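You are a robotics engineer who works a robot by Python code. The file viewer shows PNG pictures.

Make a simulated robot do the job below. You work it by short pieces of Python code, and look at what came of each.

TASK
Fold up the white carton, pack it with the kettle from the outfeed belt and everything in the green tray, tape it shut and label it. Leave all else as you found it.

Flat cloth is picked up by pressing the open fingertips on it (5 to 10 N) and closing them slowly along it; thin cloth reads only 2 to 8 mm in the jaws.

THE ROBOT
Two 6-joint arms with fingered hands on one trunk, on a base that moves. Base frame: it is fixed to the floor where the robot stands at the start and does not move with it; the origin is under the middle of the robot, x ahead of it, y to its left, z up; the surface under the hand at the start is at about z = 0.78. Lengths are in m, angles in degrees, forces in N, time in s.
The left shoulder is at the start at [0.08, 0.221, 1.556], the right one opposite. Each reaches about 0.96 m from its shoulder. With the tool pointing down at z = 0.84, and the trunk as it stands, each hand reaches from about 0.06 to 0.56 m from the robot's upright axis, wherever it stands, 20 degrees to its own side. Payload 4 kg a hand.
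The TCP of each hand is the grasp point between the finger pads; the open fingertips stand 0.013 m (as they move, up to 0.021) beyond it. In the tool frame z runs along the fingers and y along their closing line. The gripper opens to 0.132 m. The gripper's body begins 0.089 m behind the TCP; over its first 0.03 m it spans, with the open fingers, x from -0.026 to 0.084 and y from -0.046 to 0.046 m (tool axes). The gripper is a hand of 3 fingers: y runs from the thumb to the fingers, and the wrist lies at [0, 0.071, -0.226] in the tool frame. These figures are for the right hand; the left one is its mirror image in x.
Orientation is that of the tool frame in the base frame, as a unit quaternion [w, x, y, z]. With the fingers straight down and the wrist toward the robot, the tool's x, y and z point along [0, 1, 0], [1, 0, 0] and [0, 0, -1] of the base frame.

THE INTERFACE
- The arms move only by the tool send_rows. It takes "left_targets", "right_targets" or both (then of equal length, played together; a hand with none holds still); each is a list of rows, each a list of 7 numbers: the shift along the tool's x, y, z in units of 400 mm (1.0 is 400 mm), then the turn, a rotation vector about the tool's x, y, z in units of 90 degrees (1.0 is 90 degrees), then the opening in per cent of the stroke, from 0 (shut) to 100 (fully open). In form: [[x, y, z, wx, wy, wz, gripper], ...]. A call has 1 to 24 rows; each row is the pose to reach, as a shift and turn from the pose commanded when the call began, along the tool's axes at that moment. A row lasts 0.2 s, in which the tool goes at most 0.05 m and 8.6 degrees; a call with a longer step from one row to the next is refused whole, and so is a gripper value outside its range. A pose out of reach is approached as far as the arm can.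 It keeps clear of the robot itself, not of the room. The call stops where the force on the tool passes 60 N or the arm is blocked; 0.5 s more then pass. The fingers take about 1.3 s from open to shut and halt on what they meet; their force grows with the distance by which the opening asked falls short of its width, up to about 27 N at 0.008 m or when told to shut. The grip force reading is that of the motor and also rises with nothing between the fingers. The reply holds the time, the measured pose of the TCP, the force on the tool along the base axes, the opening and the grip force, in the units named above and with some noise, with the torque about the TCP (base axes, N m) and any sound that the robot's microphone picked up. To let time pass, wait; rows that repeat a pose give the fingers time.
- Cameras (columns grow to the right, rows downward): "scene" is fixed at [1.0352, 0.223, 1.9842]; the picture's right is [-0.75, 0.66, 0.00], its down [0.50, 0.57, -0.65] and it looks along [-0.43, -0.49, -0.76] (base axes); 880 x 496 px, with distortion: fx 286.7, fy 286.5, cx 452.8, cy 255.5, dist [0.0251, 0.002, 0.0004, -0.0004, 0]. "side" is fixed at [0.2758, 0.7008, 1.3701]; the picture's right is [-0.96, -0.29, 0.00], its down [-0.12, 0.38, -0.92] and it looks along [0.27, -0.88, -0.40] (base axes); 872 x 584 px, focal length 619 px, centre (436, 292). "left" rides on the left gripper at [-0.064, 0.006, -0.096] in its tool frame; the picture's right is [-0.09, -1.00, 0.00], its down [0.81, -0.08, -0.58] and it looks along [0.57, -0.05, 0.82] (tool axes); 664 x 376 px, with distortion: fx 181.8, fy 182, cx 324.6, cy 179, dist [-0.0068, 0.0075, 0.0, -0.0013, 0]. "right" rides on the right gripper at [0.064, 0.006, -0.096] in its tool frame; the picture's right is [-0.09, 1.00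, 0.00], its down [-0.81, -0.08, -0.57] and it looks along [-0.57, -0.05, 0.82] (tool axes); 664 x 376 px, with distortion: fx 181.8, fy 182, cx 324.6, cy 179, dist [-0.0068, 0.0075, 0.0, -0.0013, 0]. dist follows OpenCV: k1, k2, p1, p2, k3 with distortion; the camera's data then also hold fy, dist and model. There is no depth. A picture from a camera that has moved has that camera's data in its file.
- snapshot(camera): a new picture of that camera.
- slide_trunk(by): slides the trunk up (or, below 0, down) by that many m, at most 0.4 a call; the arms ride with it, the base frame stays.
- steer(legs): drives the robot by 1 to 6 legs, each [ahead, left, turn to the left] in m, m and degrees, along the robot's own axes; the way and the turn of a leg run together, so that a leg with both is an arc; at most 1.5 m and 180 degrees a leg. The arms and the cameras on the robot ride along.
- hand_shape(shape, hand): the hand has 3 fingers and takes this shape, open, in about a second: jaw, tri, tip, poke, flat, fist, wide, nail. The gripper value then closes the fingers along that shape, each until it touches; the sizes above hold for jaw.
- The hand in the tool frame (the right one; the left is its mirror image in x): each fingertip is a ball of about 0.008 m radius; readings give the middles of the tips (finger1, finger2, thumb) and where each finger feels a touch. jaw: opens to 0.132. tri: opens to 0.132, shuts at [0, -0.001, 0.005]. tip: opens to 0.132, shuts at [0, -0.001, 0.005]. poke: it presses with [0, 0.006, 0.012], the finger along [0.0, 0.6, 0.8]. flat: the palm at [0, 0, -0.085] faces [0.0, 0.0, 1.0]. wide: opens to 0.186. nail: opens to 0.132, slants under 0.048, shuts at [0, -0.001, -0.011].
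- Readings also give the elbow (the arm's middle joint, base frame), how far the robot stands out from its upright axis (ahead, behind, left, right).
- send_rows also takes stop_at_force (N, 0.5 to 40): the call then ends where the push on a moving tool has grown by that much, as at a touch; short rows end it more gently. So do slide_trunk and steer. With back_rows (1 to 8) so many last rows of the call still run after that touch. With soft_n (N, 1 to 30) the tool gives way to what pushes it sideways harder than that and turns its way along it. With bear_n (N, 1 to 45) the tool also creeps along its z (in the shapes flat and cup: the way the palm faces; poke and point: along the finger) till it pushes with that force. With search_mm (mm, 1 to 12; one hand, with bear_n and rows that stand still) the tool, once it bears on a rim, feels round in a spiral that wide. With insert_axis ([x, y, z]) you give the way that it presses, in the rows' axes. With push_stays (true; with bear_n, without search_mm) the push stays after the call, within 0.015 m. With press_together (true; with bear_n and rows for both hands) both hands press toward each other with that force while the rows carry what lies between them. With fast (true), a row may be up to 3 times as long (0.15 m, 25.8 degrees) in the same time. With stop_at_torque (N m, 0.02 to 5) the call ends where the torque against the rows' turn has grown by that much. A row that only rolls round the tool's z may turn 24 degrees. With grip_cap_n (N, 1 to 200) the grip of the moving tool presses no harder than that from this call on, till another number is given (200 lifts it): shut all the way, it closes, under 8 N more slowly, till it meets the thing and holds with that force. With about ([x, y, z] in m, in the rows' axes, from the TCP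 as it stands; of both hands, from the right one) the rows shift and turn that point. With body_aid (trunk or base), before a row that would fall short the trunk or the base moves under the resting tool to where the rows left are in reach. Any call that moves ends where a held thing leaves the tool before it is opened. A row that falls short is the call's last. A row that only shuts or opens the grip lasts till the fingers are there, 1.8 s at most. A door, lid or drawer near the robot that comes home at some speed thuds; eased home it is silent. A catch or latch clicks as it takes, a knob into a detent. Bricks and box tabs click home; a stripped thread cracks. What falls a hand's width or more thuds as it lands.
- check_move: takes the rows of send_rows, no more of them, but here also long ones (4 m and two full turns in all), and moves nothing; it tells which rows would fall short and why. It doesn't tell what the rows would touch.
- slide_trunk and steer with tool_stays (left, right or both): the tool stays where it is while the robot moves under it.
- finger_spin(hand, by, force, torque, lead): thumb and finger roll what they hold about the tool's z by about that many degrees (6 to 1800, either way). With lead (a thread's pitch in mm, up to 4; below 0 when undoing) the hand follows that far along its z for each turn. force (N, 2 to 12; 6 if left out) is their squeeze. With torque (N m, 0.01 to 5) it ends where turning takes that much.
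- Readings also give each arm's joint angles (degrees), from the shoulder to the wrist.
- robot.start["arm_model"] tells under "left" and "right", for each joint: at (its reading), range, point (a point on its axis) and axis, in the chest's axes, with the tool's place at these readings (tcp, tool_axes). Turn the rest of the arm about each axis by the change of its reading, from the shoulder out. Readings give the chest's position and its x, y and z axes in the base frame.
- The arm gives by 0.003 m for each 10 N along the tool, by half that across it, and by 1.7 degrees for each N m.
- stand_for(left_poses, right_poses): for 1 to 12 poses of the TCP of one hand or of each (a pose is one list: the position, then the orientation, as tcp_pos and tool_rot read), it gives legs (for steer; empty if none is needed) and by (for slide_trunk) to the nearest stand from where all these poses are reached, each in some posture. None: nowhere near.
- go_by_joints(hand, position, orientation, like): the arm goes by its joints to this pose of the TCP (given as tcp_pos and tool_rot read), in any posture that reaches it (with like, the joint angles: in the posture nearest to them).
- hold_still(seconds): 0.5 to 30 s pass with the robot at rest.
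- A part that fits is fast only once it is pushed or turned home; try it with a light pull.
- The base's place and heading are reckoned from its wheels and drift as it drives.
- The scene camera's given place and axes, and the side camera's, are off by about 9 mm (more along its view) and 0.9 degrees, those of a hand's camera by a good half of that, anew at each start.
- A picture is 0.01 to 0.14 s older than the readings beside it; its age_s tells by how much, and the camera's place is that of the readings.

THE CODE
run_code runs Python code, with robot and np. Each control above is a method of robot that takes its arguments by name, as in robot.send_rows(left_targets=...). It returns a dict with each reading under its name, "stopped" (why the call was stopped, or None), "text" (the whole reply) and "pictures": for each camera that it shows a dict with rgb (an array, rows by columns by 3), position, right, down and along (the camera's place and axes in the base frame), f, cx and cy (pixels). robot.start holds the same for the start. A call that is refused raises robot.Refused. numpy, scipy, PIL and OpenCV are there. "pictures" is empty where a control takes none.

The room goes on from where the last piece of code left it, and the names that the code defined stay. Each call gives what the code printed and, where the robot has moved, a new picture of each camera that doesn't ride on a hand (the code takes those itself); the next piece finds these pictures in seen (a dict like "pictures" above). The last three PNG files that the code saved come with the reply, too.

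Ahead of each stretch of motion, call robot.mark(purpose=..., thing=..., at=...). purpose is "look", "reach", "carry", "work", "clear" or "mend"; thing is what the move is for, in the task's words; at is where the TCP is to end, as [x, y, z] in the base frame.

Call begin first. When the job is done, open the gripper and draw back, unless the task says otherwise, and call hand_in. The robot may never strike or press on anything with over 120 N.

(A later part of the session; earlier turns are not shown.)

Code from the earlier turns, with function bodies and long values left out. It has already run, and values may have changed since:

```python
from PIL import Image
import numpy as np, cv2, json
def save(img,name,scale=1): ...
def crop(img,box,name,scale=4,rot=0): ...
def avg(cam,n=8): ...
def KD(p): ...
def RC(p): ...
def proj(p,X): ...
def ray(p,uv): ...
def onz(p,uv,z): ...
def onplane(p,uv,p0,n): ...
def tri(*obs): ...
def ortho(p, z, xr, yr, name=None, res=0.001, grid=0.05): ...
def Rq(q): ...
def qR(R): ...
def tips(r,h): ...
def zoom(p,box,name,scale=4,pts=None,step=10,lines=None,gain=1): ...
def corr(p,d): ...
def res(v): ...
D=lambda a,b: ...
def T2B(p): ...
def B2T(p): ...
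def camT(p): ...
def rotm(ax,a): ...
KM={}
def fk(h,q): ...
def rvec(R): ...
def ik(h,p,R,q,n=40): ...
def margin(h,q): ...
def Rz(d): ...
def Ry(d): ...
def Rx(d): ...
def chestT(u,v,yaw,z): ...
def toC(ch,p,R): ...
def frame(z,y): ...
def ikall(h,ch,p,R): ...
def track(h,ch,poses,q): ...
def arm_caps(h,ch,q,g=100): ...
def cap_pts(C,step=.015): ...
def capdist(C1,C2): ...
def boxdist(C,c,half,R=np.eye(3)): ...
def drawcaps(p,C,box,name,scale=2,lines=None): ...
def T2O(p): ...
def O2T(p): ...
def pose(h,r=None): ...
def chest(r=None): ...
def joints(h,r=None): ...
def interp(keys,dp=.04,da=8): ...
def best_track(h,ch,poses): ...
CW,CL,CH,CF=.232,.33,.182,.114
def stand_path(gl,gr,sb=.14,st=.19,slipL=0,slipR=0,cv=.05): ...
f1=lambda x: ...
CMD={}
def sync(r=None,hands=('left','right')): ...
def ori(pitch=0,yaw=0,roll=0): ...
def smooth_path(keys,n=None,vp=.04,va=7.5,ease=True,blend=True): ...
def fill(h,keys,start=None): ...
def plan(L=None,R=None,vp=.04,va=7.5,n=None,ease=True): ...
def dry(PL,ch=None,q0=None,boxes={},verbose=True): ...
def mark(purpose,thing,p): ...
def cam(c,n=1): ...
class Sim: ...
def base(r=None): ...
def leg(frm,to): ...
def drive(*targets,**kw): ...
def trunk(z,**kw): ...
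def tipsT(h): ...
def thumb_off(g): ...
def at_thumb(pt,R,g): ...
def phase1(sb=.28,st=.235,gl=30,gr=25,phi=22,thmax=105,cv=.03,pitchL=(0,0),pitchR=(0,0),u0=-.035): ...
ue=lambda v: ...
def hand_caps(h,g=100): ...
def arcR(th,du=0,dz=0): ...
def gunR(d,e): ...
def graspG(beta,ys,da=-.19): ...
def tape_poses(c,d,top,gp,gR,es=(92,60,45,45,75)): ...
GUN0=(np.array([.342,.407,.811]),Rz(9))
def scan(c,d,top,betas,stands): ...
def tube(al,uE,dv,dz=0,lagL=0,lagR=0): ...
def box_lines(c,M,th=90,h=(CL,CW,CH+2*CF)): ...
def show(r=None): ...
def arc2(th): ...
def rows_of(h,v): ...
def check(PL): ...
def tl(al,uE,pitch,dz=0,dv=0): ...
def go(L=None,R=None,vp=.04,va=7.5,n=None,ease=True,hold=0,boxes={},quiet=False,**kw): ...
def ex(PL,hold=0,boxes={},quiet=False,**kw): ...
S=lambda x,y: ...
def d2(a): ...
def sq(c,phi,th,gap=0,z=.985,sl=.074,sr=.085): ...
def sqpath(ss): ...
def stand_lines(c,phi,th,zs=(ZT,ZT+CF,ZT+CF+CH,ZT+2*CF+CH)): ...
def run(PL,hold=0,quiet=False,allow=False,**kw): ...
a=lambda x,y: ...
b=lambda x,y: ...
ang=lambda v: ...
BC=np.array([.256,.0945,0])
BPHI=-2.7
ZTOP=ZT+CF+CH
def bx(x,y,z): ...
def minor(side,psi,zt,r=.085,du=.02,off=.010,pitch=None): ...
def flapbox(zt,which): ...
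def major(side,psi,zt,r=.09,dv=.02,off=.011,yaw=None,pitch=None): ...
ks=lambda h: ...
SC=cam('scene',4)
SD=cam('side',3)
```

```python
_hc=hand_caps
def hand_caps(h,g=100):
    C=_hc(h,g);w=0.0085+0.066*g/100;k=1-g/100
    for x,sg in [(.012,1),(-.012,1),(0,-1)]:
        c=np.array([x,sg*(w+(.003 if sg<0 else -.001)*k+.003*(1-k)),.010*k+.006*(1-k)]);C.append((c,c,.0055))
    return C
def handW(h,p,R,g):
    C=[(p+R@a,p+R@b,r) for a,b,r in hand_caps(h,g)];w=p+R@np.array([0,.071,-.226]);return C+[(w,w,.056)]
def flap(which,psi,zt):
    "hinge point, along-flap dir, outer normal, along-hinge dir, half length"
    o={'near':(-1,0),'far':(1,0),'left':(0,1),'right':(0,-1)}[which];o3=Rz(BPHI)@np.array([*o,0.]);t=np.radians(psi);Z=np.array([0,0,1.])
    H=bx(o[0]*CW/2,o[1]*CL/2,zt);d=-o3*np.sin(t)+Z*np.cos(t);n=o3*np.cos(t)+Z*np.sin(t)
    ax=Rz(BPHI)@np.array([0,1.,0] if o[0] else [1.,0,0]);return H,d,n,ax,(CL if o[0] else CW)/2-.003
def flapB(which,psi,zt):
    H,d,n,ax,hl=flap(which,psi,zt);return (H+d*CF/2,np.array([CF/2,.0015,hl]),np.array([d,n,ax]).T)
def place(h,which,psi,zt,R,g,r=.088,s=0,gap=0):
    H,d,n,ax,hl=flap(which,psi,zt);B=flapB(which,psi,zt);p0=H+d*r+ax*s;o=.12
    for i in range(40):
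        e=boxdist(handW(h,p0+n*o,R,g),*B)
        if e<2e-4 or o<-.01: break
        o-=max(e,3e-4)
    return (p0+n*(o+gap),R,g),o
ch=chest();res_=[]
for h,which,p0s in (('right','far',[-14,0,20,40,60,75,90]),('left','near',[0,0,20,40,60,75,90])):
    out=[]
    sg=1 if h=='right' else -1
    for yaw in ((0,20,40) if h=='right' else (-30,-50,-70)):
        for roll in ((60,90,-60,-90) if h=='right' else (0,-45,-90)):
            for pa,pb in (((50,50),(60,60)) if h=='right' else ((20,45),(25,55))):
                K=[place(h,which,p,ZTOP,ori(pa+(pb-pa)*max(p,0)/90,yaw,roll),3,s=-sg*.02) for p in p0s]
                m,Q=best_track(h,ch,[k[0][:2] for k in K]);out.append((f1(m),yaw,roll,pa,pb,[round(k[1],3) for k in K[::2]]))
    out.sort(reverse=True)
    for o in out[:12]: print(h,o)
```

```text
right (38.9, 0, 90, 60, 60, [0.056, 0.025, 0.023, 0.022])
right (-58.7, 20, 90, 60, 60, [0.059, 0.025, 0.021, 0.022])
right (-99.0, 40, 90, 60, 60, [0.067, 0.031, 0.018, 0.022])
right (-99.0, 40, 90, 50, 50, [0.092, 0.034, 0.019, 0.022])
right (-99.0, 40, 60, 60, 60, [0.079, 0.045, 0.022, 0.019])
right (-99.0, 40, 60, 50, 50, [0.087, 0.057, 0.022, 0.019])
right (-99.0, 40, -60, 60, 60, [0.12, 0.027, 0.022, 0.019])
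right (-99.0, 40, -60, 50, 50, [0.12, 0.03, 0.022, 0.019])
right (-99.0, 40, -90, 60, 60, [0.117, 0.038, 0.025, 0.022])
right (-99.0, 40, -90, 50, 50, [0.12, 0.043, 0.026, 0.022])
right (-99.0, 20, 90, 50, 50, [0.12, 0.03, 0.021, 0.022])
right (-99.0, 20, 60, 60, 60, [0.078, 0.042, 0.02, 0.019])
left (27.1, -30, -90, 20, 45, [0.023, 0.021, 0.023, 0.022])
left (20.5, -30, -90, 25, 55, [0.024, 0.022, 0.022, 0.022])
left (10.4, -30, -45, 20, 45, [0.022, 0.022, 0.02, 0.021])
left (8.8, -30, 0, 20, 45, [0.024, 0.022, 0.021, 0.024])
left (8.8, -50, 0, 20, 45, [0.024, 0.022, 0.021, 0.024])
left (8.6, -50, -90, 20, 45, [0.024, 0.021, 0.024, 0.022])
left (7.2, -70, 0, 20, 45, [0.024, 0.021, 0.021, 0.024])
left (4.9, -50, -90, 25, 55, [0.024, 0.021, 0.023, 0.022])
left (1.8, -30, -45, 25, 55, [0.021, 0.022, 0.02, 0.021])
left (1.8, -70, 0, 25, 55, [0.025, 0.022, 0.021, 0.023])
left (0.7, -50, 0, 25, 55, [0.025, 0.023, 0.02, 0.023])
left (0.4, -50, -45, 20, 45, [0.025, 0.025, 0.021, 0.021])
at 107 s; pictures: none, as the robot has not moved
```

```python
def majR(psi,zt,gap=0): return place('right','far',psi,zt,ori(60,BPHI,90),3,r=np.interp(psi,[0,45,90],[.097,.092,.088]),s=-.018,gap=gap)[0]
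def majL(psi,zt,gap=0): return place('left','near',psi,zt,ori(20+27*max(psi,0)/90,-55,0),3,r=.088,s=.028,gap=gap)[0]
sync();pl,Rl=CMD['left'];pr,Rr=CMD['right']
kR=majR(-14,ZTOP,.015);kL=majL(0,ZTOP,.018);print(kR[0],kL[0])
Lk=[(pl+[0,.01,.05],ori(45,-62)),((.26,.24,1.19),ori(25,-60)),((.2,.30,1.21),ori(15,-58)),((.11,.27,1.19),ori(15,-55)),((.095,.18,1.17),ori(18,-55)),kL]
Rk=[(pr+[0,-.005,.05],ori(46,52,10)),((.27,-.01,1.2),ori(38,30,45)),((.33,.03,1.24),ori(45,10,75)),(kR[0]+[0,0,.055],ori(56,BPHI,90)),kR]
B={'near':flapB('near',0,ZTOP),'far':flapB('far',-14,ZTOP)}
s=Sim(chest());s.go('to',Lk,Rk,B)
ps=[0,10,20,30,40,50,60,70,80,88]
s.go('fold',[majL(0,ZTOP)]+[majL(p,ZTOP) for p in ps],[majR(-14,ZTOP)]+[majR(p,ZTOP) for p in ps])
for p in (20,40,60,80): 
    k=majR(p,ZTOP);l=majL(p,ZTOP);print(p,'R vs near',round(boxdist(handW('right',*k),*flapB('near',p,ZTOP)),3),'L vs far',round(boxdist(handW('left',*l),*flapB('far',p,ZTOP)),3))
print(check(plan(Lk,Rk)))
```

```text
[0.457 0.067 1.154] [0.099 0.13  1.164]
-- to
left n 23 err 0.0002 margin [ 78.  54.  21. 127.   7. 101.] min|j6| 96 step 5 end [  3. -12. 125.  25. -96. -52.]
right n 23 err 0.0001 margin [ 91.  71.  34. 125.   2.  82.] min|j6| 55 step 14 end [-15.  53.  36.  37. -55.  85.]
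  arms 0.116@0 {'table_l': (0.288, 0), 'table_r': (0.288, 0), 'near_l': (0.01, 14), 'near_r': (0.02, 0), 'far_l': (0.074, 0), 'far_r': (0.011, 22)}
-- fold
left n 7 err 0.0000 margin [100.  57.  23. 139.   7. 121.] min|j6| 96 step 6 end [  -7.   16.   95.    3. -108.  -47.]
right n 7 err 0.0002 margin [ 85.  76.  45. 130.  44.  70.] min|j6| 60 step 14 end [-22.  20.  85.  28. -65. 101.]
  arms 0.001@6 {'table_l': (0.301, 6), 'table_r': (0.302, 6)}
20 R vs near 0.097 L vs far 0.159
40 R vs near 0.056 L vs far 0.091
60 R vs near 0.04 L vs far 0.044
80 R vs near 0.019 L vs far 0.02
every row is in reach
left fingertips at the last pose, as now bent (base frame): [[0.465, -0.042, 1.17], [0.489, -0.037, 1.17], [0.475, -0.031, 1.151]]
right fingertips at the last pose, as now bent (base frame): [[0.791, -0.244, 1.155], [0.772, -0.235, 1.143], [0.79, -0.22, 1.15]]
at 107 s; pictures: scene, side
```

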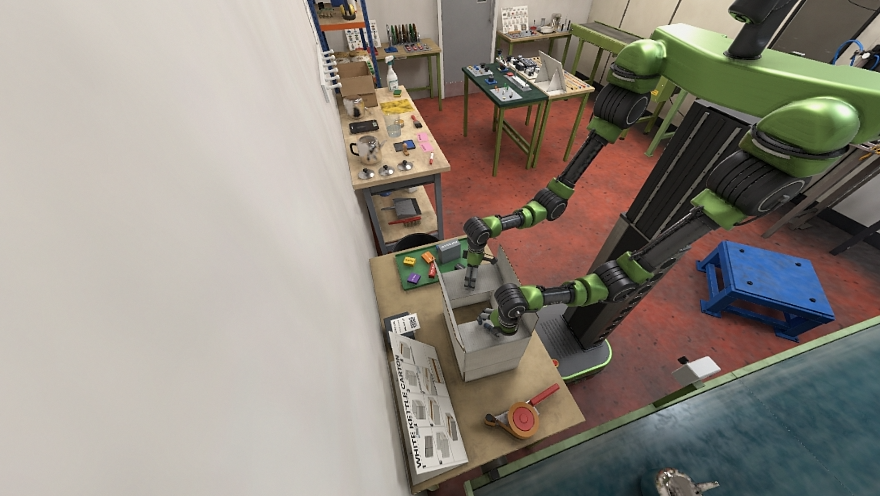

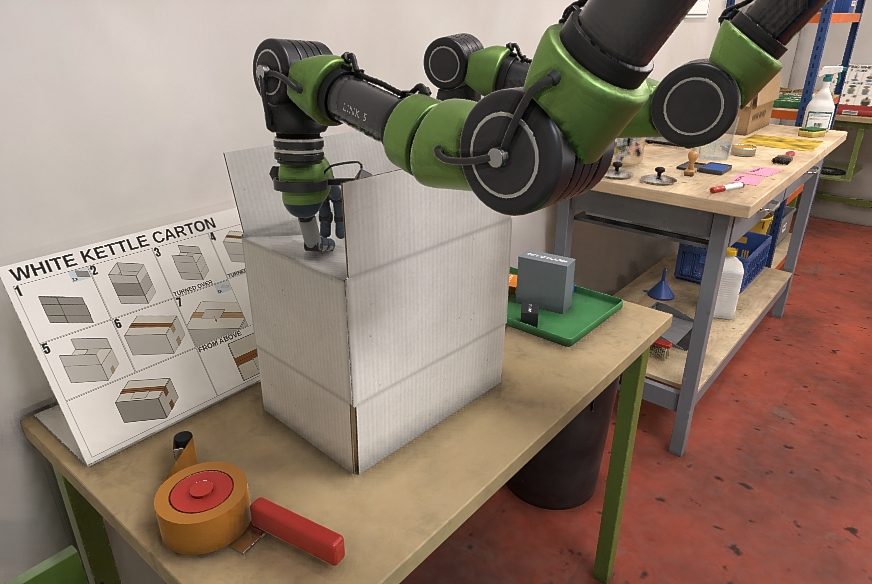

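```python
mark('clear','white carton',pl+[0,.01,.06])
r=go([(pl+[0,.012,.06],ori(44,-62))],[(pr+[0,-.005,.06],ori(45,52,10))],vp=.025,quiet=True,hold=1)
SD=cam('side',3);zoom(SD,(200,100,540,400),'a.png',3.4,step=0,lines=stand_lines(BC,BPHI,89))
SC=cam('scene',4);zoom(SC,(400,200,600,410),'b.png',5,step=0)
```

```text
at 109 s; pictures: scene, side, a.png, b.png
```

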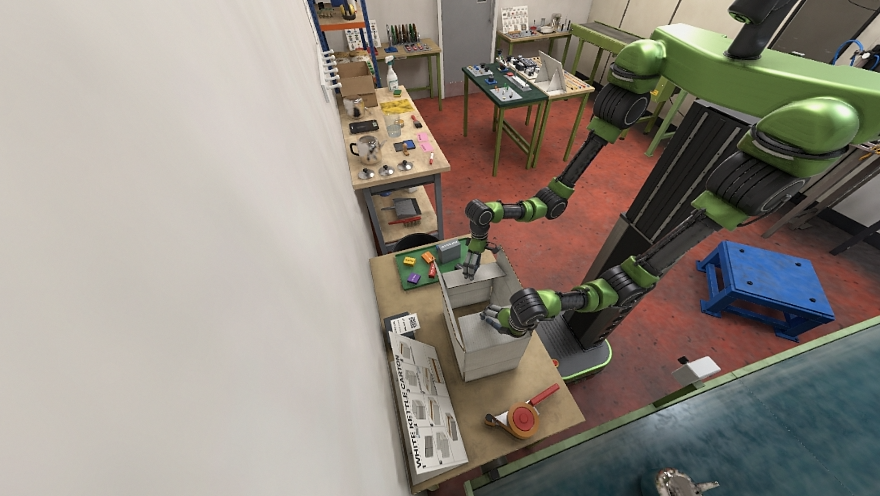

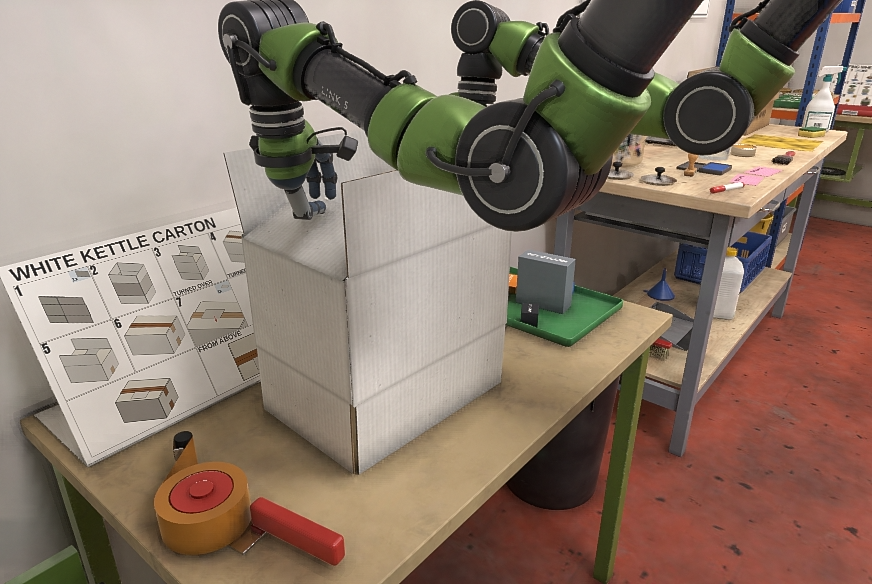

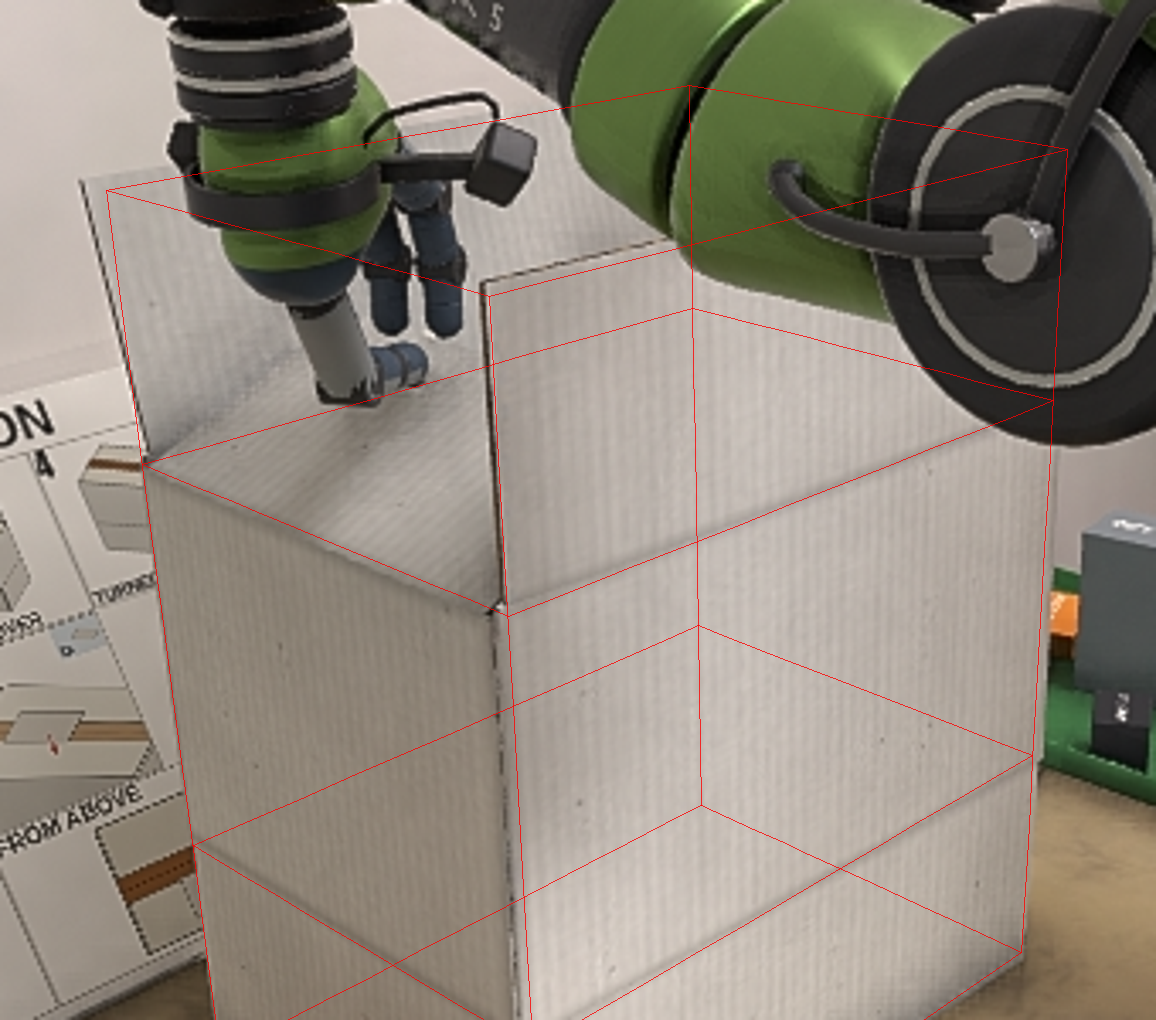

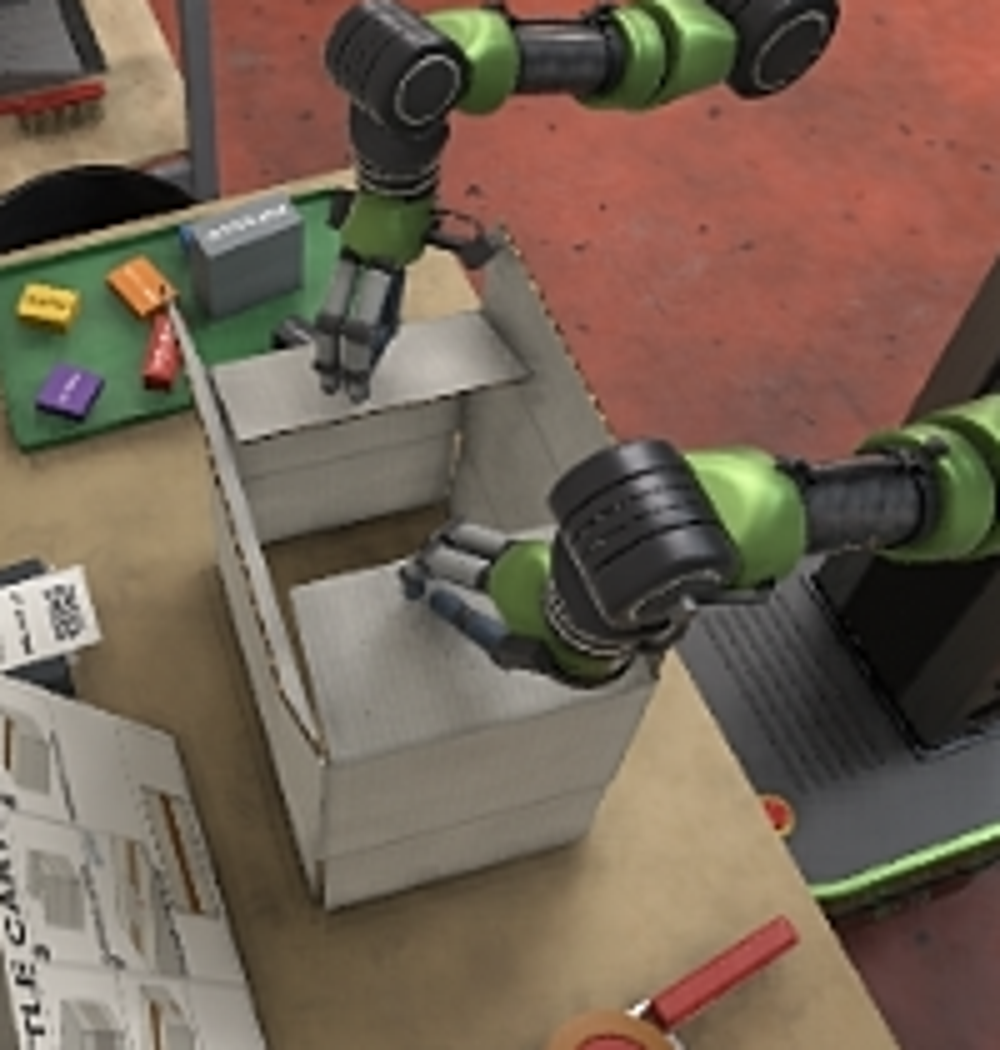

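```python
show()
def fit_flap(p,which,uv,end,zt,rng=(-40,130)):
    best=(1e9,0)
    for psi in np.arange(*rng,1.):
        H,d,n,ax,hl=flap(which,psi,zt);e=np.linalg.norm(proj(p,H+d*CF+ax*hl*end)-uv);best=min(best,(round(e,1),psi))
    return best
b=lambda x,y:np.array((400+x/5-.5,200+y/5-.5))
print(fit_flap(SC,'right',b(238,443),1,ZTOP),fit_flap(SC,'right',b(527,376),-1,ZTOP),fit_flap(SC,'left',b(292,590),1,ZTOP))
HL=cam('left',2);HR=cam('right',2)
im=Image.new('RGB',(1328,1504));im.paste(zoom(HL,(0,0,664,376),None,2,step=0),(0,0));im.paste(zoom(HR,(0,0,664,376),None,2,step=0),(0,752));im.save('c.png')
```

```text
left [0.281 0.187 1.137] z [ 0.33 -0.63 -0.7 ] y [ 0.33 -0.61  0.72] F [ 0.6 -0.1  0.3]  T [ 0.02 -0.02  0.01] w 0.0041 gf 0.1 q [   2.   25.   86.    6. -109.  -62.]
right [0.274 0.008 1.135] z [ 0.44  0.55 -0.71] y [0.57 0.44 0.69] F [-0.5  0.1 -0.6]  T [ 0.   -0.01  0.01] w 0.0045 gf 0.1 q [ -10.   24.   88.    9. -112.  -31.]
t 109.0 []
(np.float64(0.3), np.float64(65.0)) (np.float64(1.1), np.float64(66.0)) (np.float64(0.6), np.float64(54.0))
at 109 s; pictures: c.png
```

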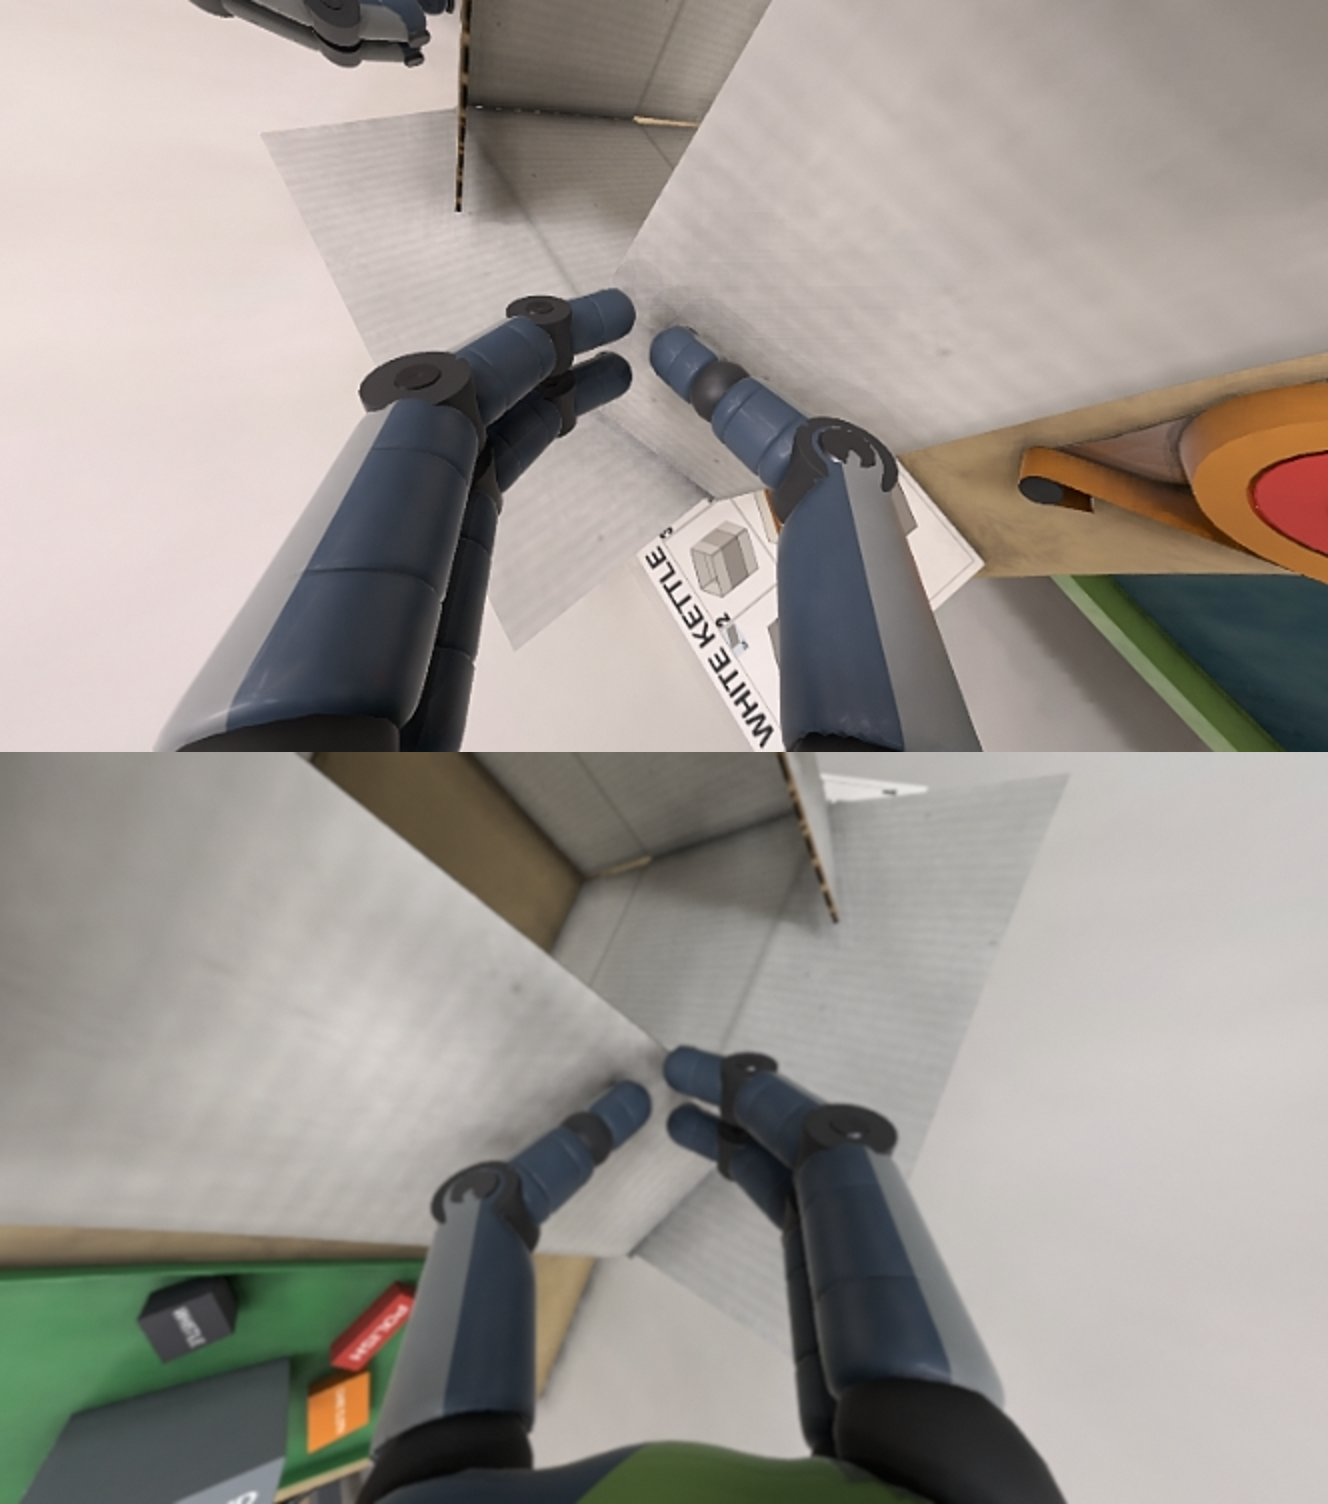

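```python
def lower(h,psi,zt,inw=.096,pitch=56):
    s=1 if h=='left' else -1;R=ori(pitch,-s*60+BPHI);B=flapB(h,psi,zt);p=bx(.02,s*(CL/2-inw),zt+.09)
    for i in range(60):
        e=boxdist(handW(h,p,R,3),*B)
        if e<2e-4: break
        p=p-[0,0,max(e,3e-4)]
    return (p,R,3)
for psi in (90,103,120,130,142): print(psi,lower('left',psi,ZTOP)[0])
sync()
mark('work','white carton',lower('left',142,ZTOP)[0])
r=go([lower('left',80,ZTOP,.088,50),lower('left',103,ZTOP)],[lower('right',80,ZTOP,.088,50),lower('right',103,ZTOP)],vp=.025,quiet=True)
r=go([lower('left',142,ZTOP)],[lower('right',142,ZTOP)],vp=.008,stop_at_force=10,hold=1,boxes={'near':flapB('near',0,ZTOP)})
SC=cam('scene',4);zoom(SC,(400,200,600,410),'b.png',5,step=0)
HL=cam('left',2);save(HL['rgb'],'a.png',2)
```

```text
90 [0.279 0.162 1.099]
103 [0.279 0.162 1.078]
120 [0.279 0.162 1.057]
130 [0.279 0.162 1.047]
142 [0.279 0.162 1.031]
left n 8 err 0.0001 margin [102.  93.  65. 159.  10. 113.] min|j6| 98 step 2 end [ -5.  27.  67.  -5. -98. -59.]
right n 8 err 0.0002 margin [ 92.  94.  64. 160.   9. 129.] min|j6| 99 step 2 end [-15.  28.  66.  -4. -99. -43.]
  arms 0.089@7 {'table_l': (0.231, 7), 'table_r': (0.231, 7), 'near_l': (0.015, 7), 'near_r': (0.016, 7)}
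left [0.279 0.16  1.032] z [ 0.25 -0.49 -0.83] y [ 0.38 -0.74  0.55] F [-0.1 -2.4  6.5]  T [0.38 0.17 0.11] w 0.0046 gf 0.1 q [ -5.  27.  69.  -6. -99. -58.]
right [0.273 0.025 1.033] z [ 0.3   0.47 -0.83] y [0.45 0.7  0.56] F [-0.   1.9  7. ]  T [-0.34  0.22 -0.11] w 0.0032 gf 0.0 q [ -15.   28.   68.   -4. -100.  -43.]
t 113.5 ['left_touch: [-, -, [0.0044, -0.0523, -0.038]]', 'right_touch: [-, -, [-0.0043, -0.0515, -0.0379]]']
at 113 s; pictures: scene, side, b.png, a.png
```

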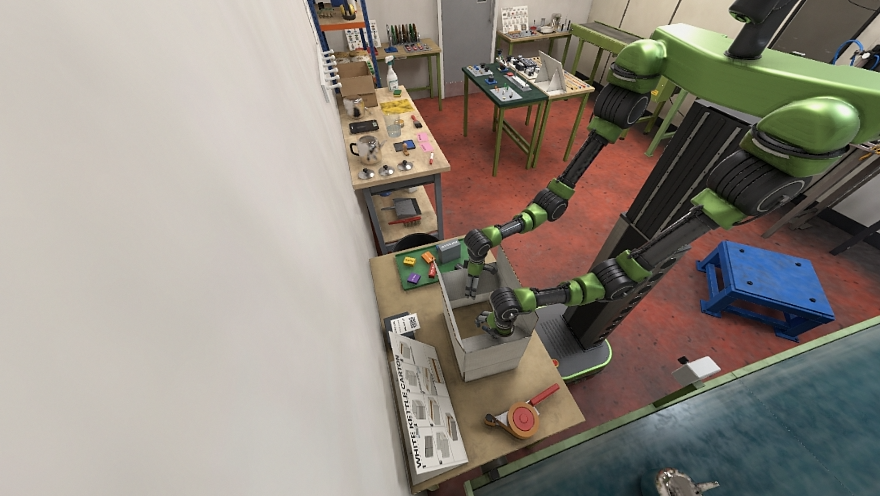

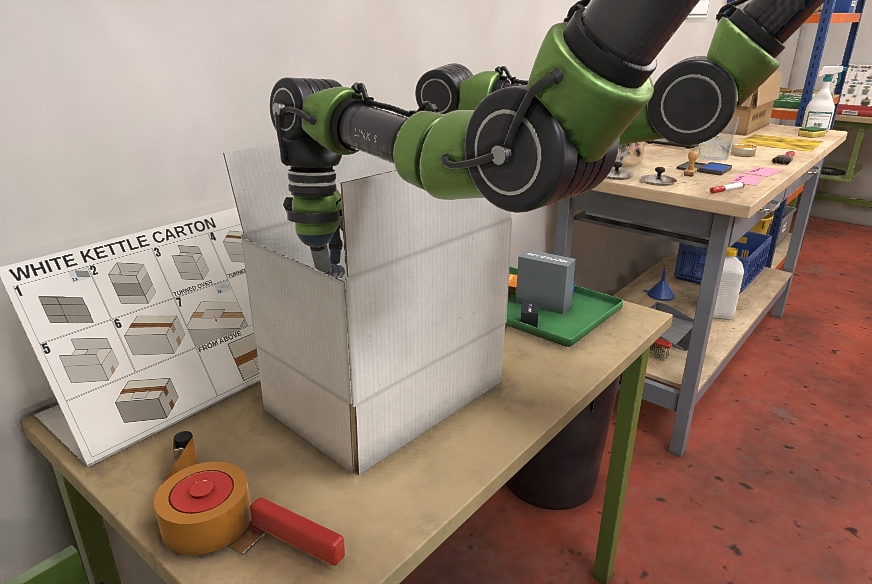

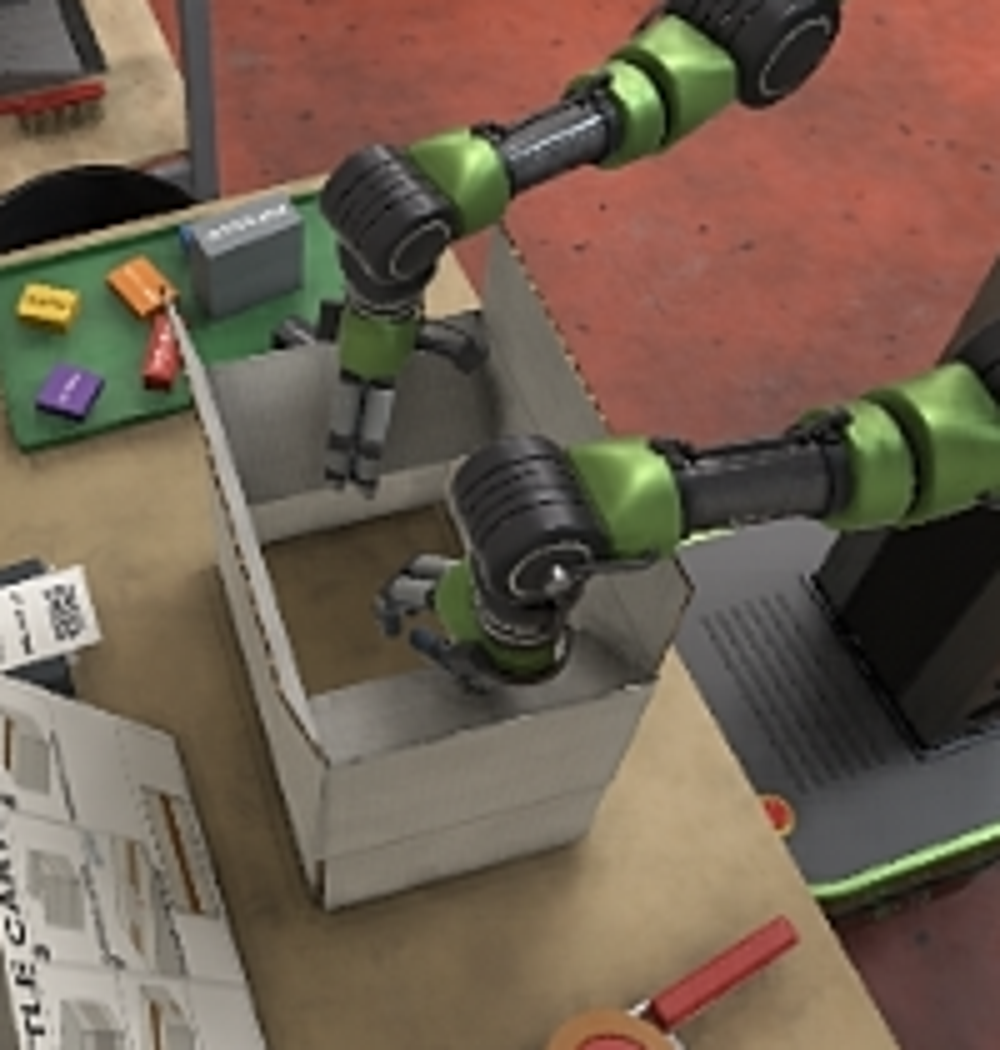

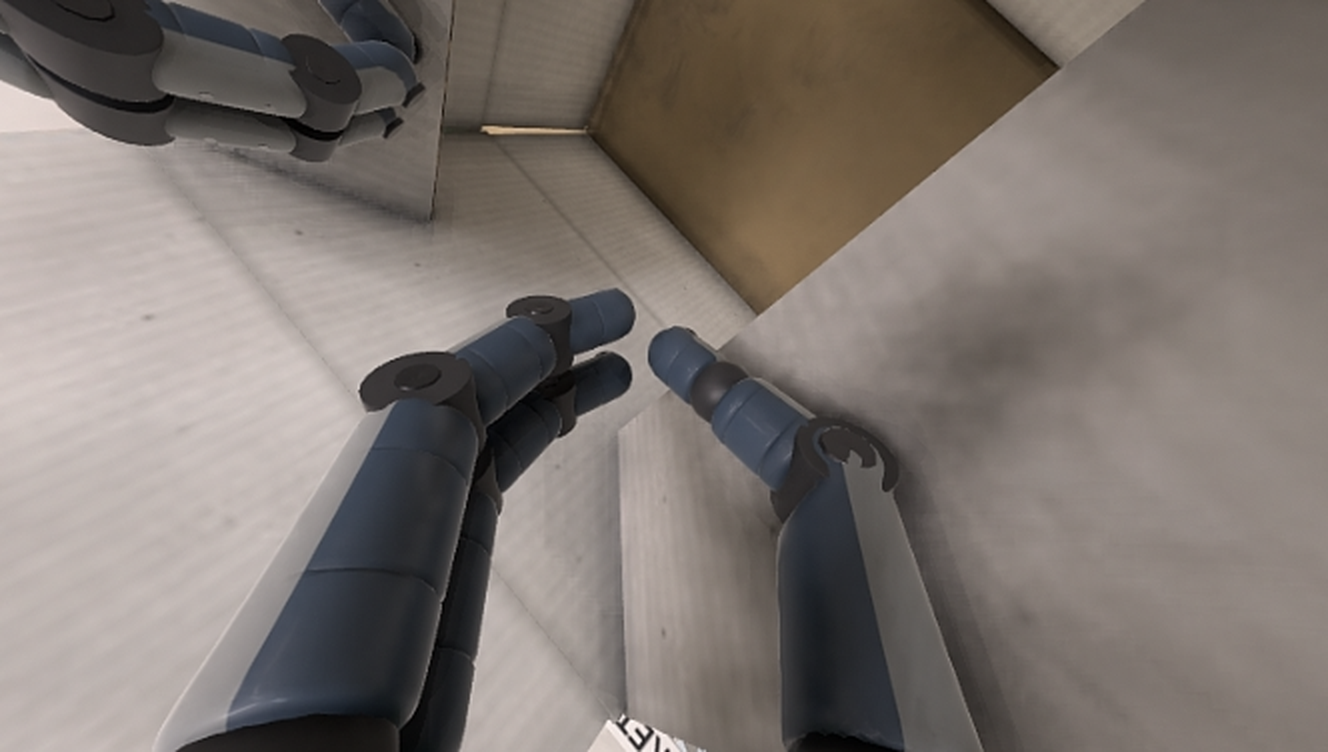

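```python
print(fit_flap(SC,'right',b(253,503),1,ZTOP,(60,170)))
sync();mark('clear','white carton',pl+[0,.01,.06])
r=go([lower('left',100,ZTOP),(pl+[0,.012,.06],ori(44,-62))],[lower('right',100,ZTOP),(pr+[0,-.005,.06],ori(45,52,10))],vp=.03,quiet=True,hold=1)
SD=cam('side',3);zoom(SD,(200,100,540,400),'a.png',3.4,step=0,lines=stand_lines(BC,BPHI,89))
SC=cam('scene',4);zoom(SC,(400,200,600,410),'b.png',5,step=0)
```

```text
(np.float64(1.7), np.float64(99.0))
at 115 s; pictures: scene, side, a.png, b.png
```

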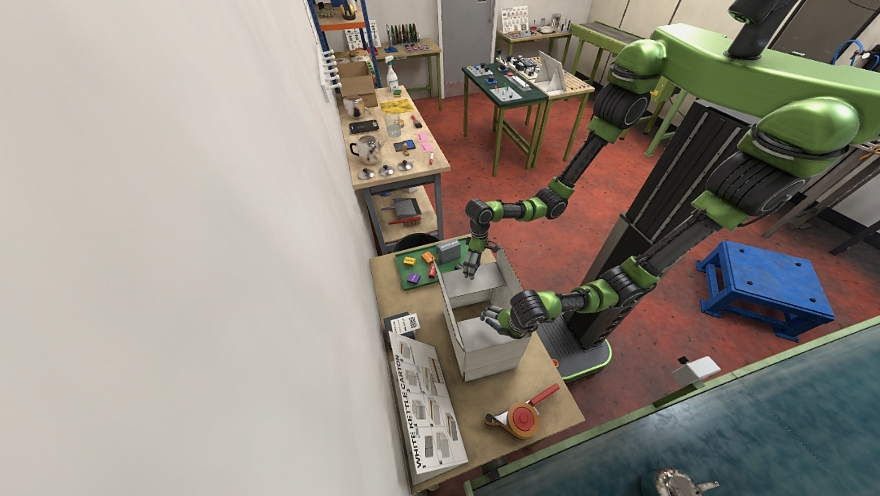

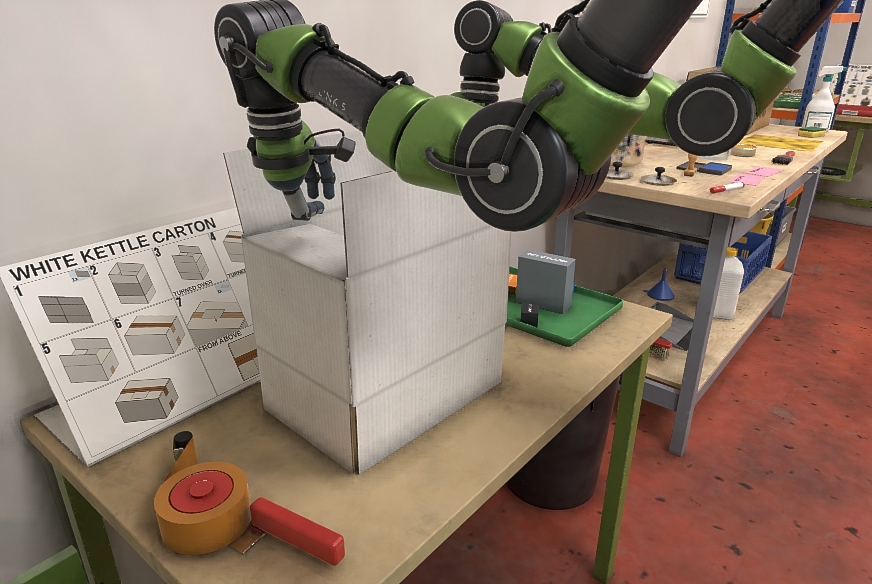

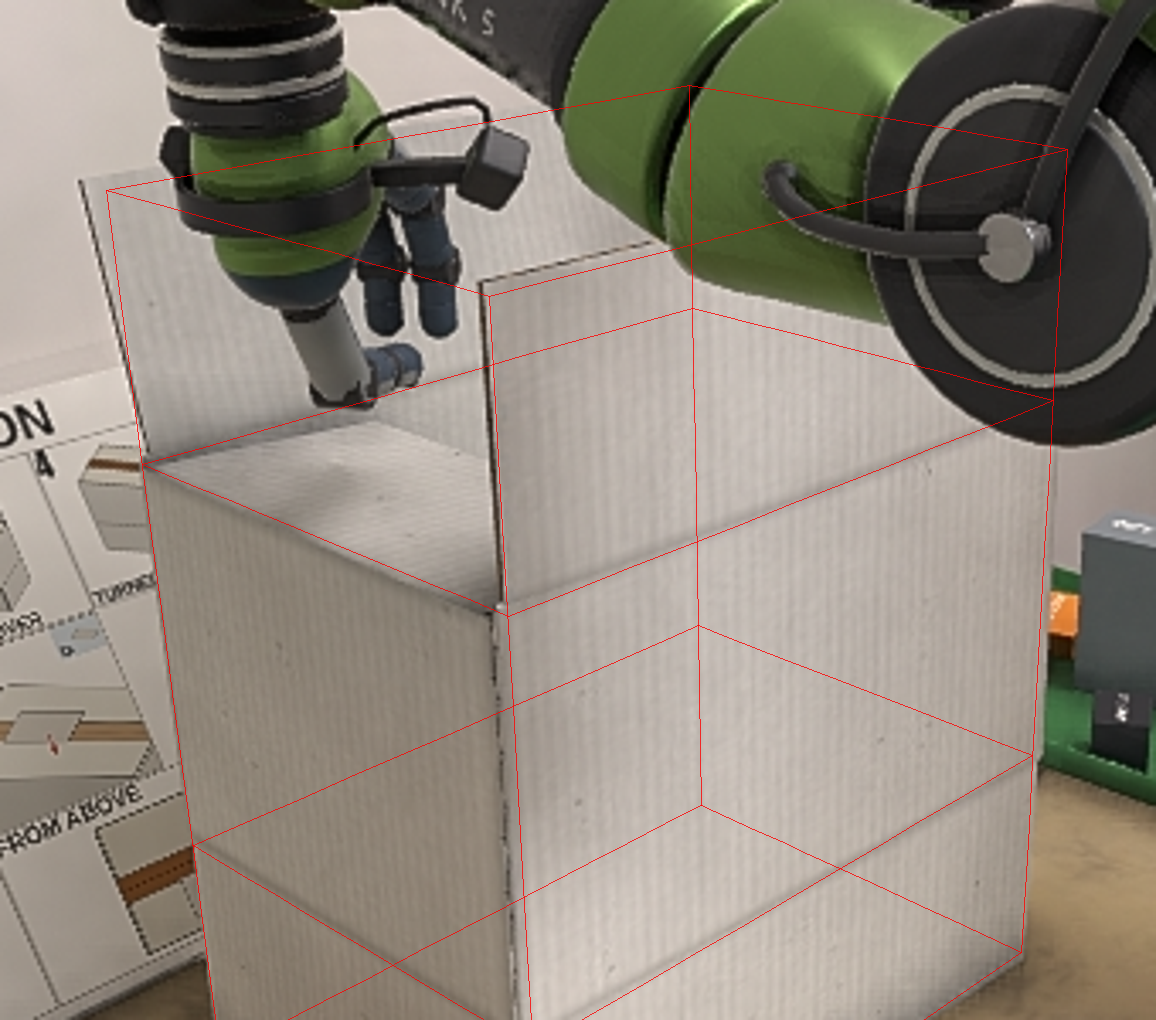

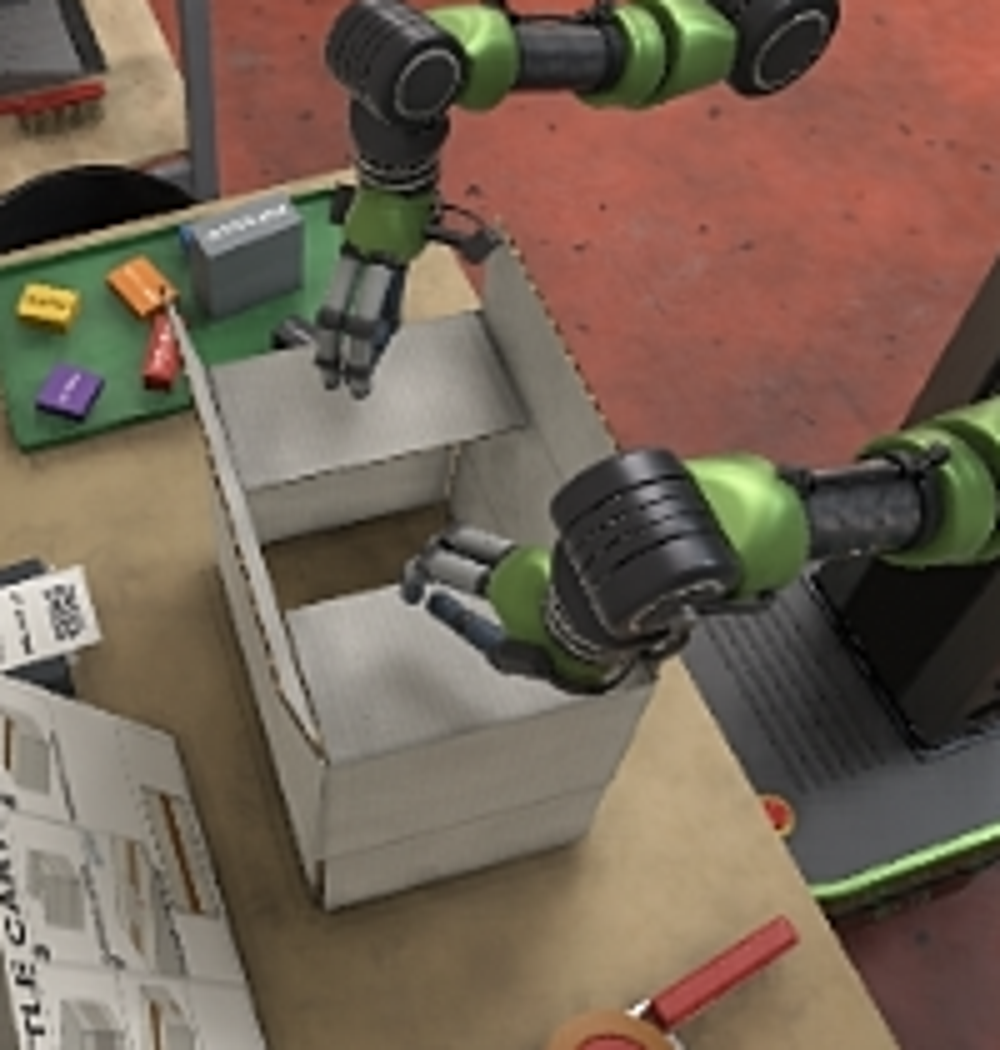

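```python
def scanR(c,d,top,betas,stands,es=(92,70,50,45,75)):
    for beta in betas:
        for ys in (1,-1):
            gp,gR=graspG(beta,ys);P=tape_poses(c,d,top,gp,gR,es);out=[]
            for st in stands:
                m,Q=best_track('right',chestT(*st),P);out.append(f1(m))
            pk=[[(f1(margin('right',q).min()),np.degrees(q).round(0).tolist()) for q in ikall('right',chestT(-.381,.045,0,z),GUN0[0]+GUN0[1]@gp,GUN0[1]@gR)] for z in (1.3,)]
            print(beta,ys,out,pk)
stands=[(-.381,.045,0,1.35),(-.381,.045,0,1.45),(-.381,.045,0,1.58),(-.381,.15,0,1.5)]
scanR(BC[:2],d2(90+BPHI),1.078,(45,60,75,90),stands)
print('top');scanR(BC[:2],d2(90+BPHI),0.966,(60,75,90),[(-.381,.045,0,z) for z in (1.3,1.38,1.47)])
for z in (1.35,1.45,1.58):
    ch=chestT(-.381,.045,0,z)
    print(z,[[np.degrees(q).round(0).tolist() for q in ikall('left',ch,p,R)] for p,R in [(bx(0,.035,1.09),ori(48,-90,90)),(bx(0,.177,.99),ori(5,-90,90))]])
```

```text
45 1 [-17.2, -18.6, -19.8, 10.5] [[]]
45 -1 [-9.9, -10.2, -13.7, -58.7] [[(49.3, [-58.0, 33.0, 57.0, 2.0, -33.0, 121.0])]]
60 1 [8.9, -0.2, -2.3, 16.0] [[]]
60 -1 [-55.6, -10.3, -11.9, -73.8] [[(50.5, [-54.0, 39.0, 52.0, 15.0, -45.0, 118.0])]]
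75 1 [8.4, 11.9, -25.1, 15.4] [[]]
75 -1 [-56.5, -7.0, -9.0, -1.6] [[(35.3, [-51.0, 49.0, 37.0, 26.0, -52.0, 117.0]), (10.2, [-51.0, 49.0, 37.0, -154.0, 52.0, -63.0])]]
90 1 [8.5, 15.0, 18.8, 19.2] [[]]
90 -1 [-56.6, -60.2, -8.7, -0.2] [[]]
top
60 1 [12.6, -0.8, -2.3] [[]]
60 -1 [-54.4, -11.2, -13.2] [[(50.5, [-54.0, 39.0, 52.0, 15.0, -45.0, 118.0])]]
75 1 [10.0, 14.9, -0.9] [[]]
75 -1 [-62.6, -8.2, -9.6] [[(35.3, [-51.0, 49.0, 37.0, 26.0, -52.0, 117.0]), (10.2, [-51.0, 49.0, 37.0, -154.0, 52.0, -63.0])]]
90 1 [11.9, 19.0, 18.6] [[]]
90 -1 [-3.8, -5.7, -8.7] [[]]
1.35 [[[2.0, 30.0, 104.0, 32.0, -87.0, -153.0], [2.0, 30.0, 104.0, -148.0, 87.0, 27.0]], [[25.0, 27.0, 64.0, -95.0, 75.0, -0.0]]]
1.45 [[[2.0, 22.0, 98.0, 33.0, -75.0, -161.0], [2.0, 22.0, 98.0, -147.0, 75.0, 19.0]], [[25.0, 34.0, 36.0, 91.0, -74.0, 157.0], [25.0, 34.0, 36.0, -89.0, 74.0, -23.0]]]
1.58 [[[2.0, 18.0, 82.0, -142.0, 59.0, 6.0]], []]
at 115 s; pictures: none, as the robot has not moved
```

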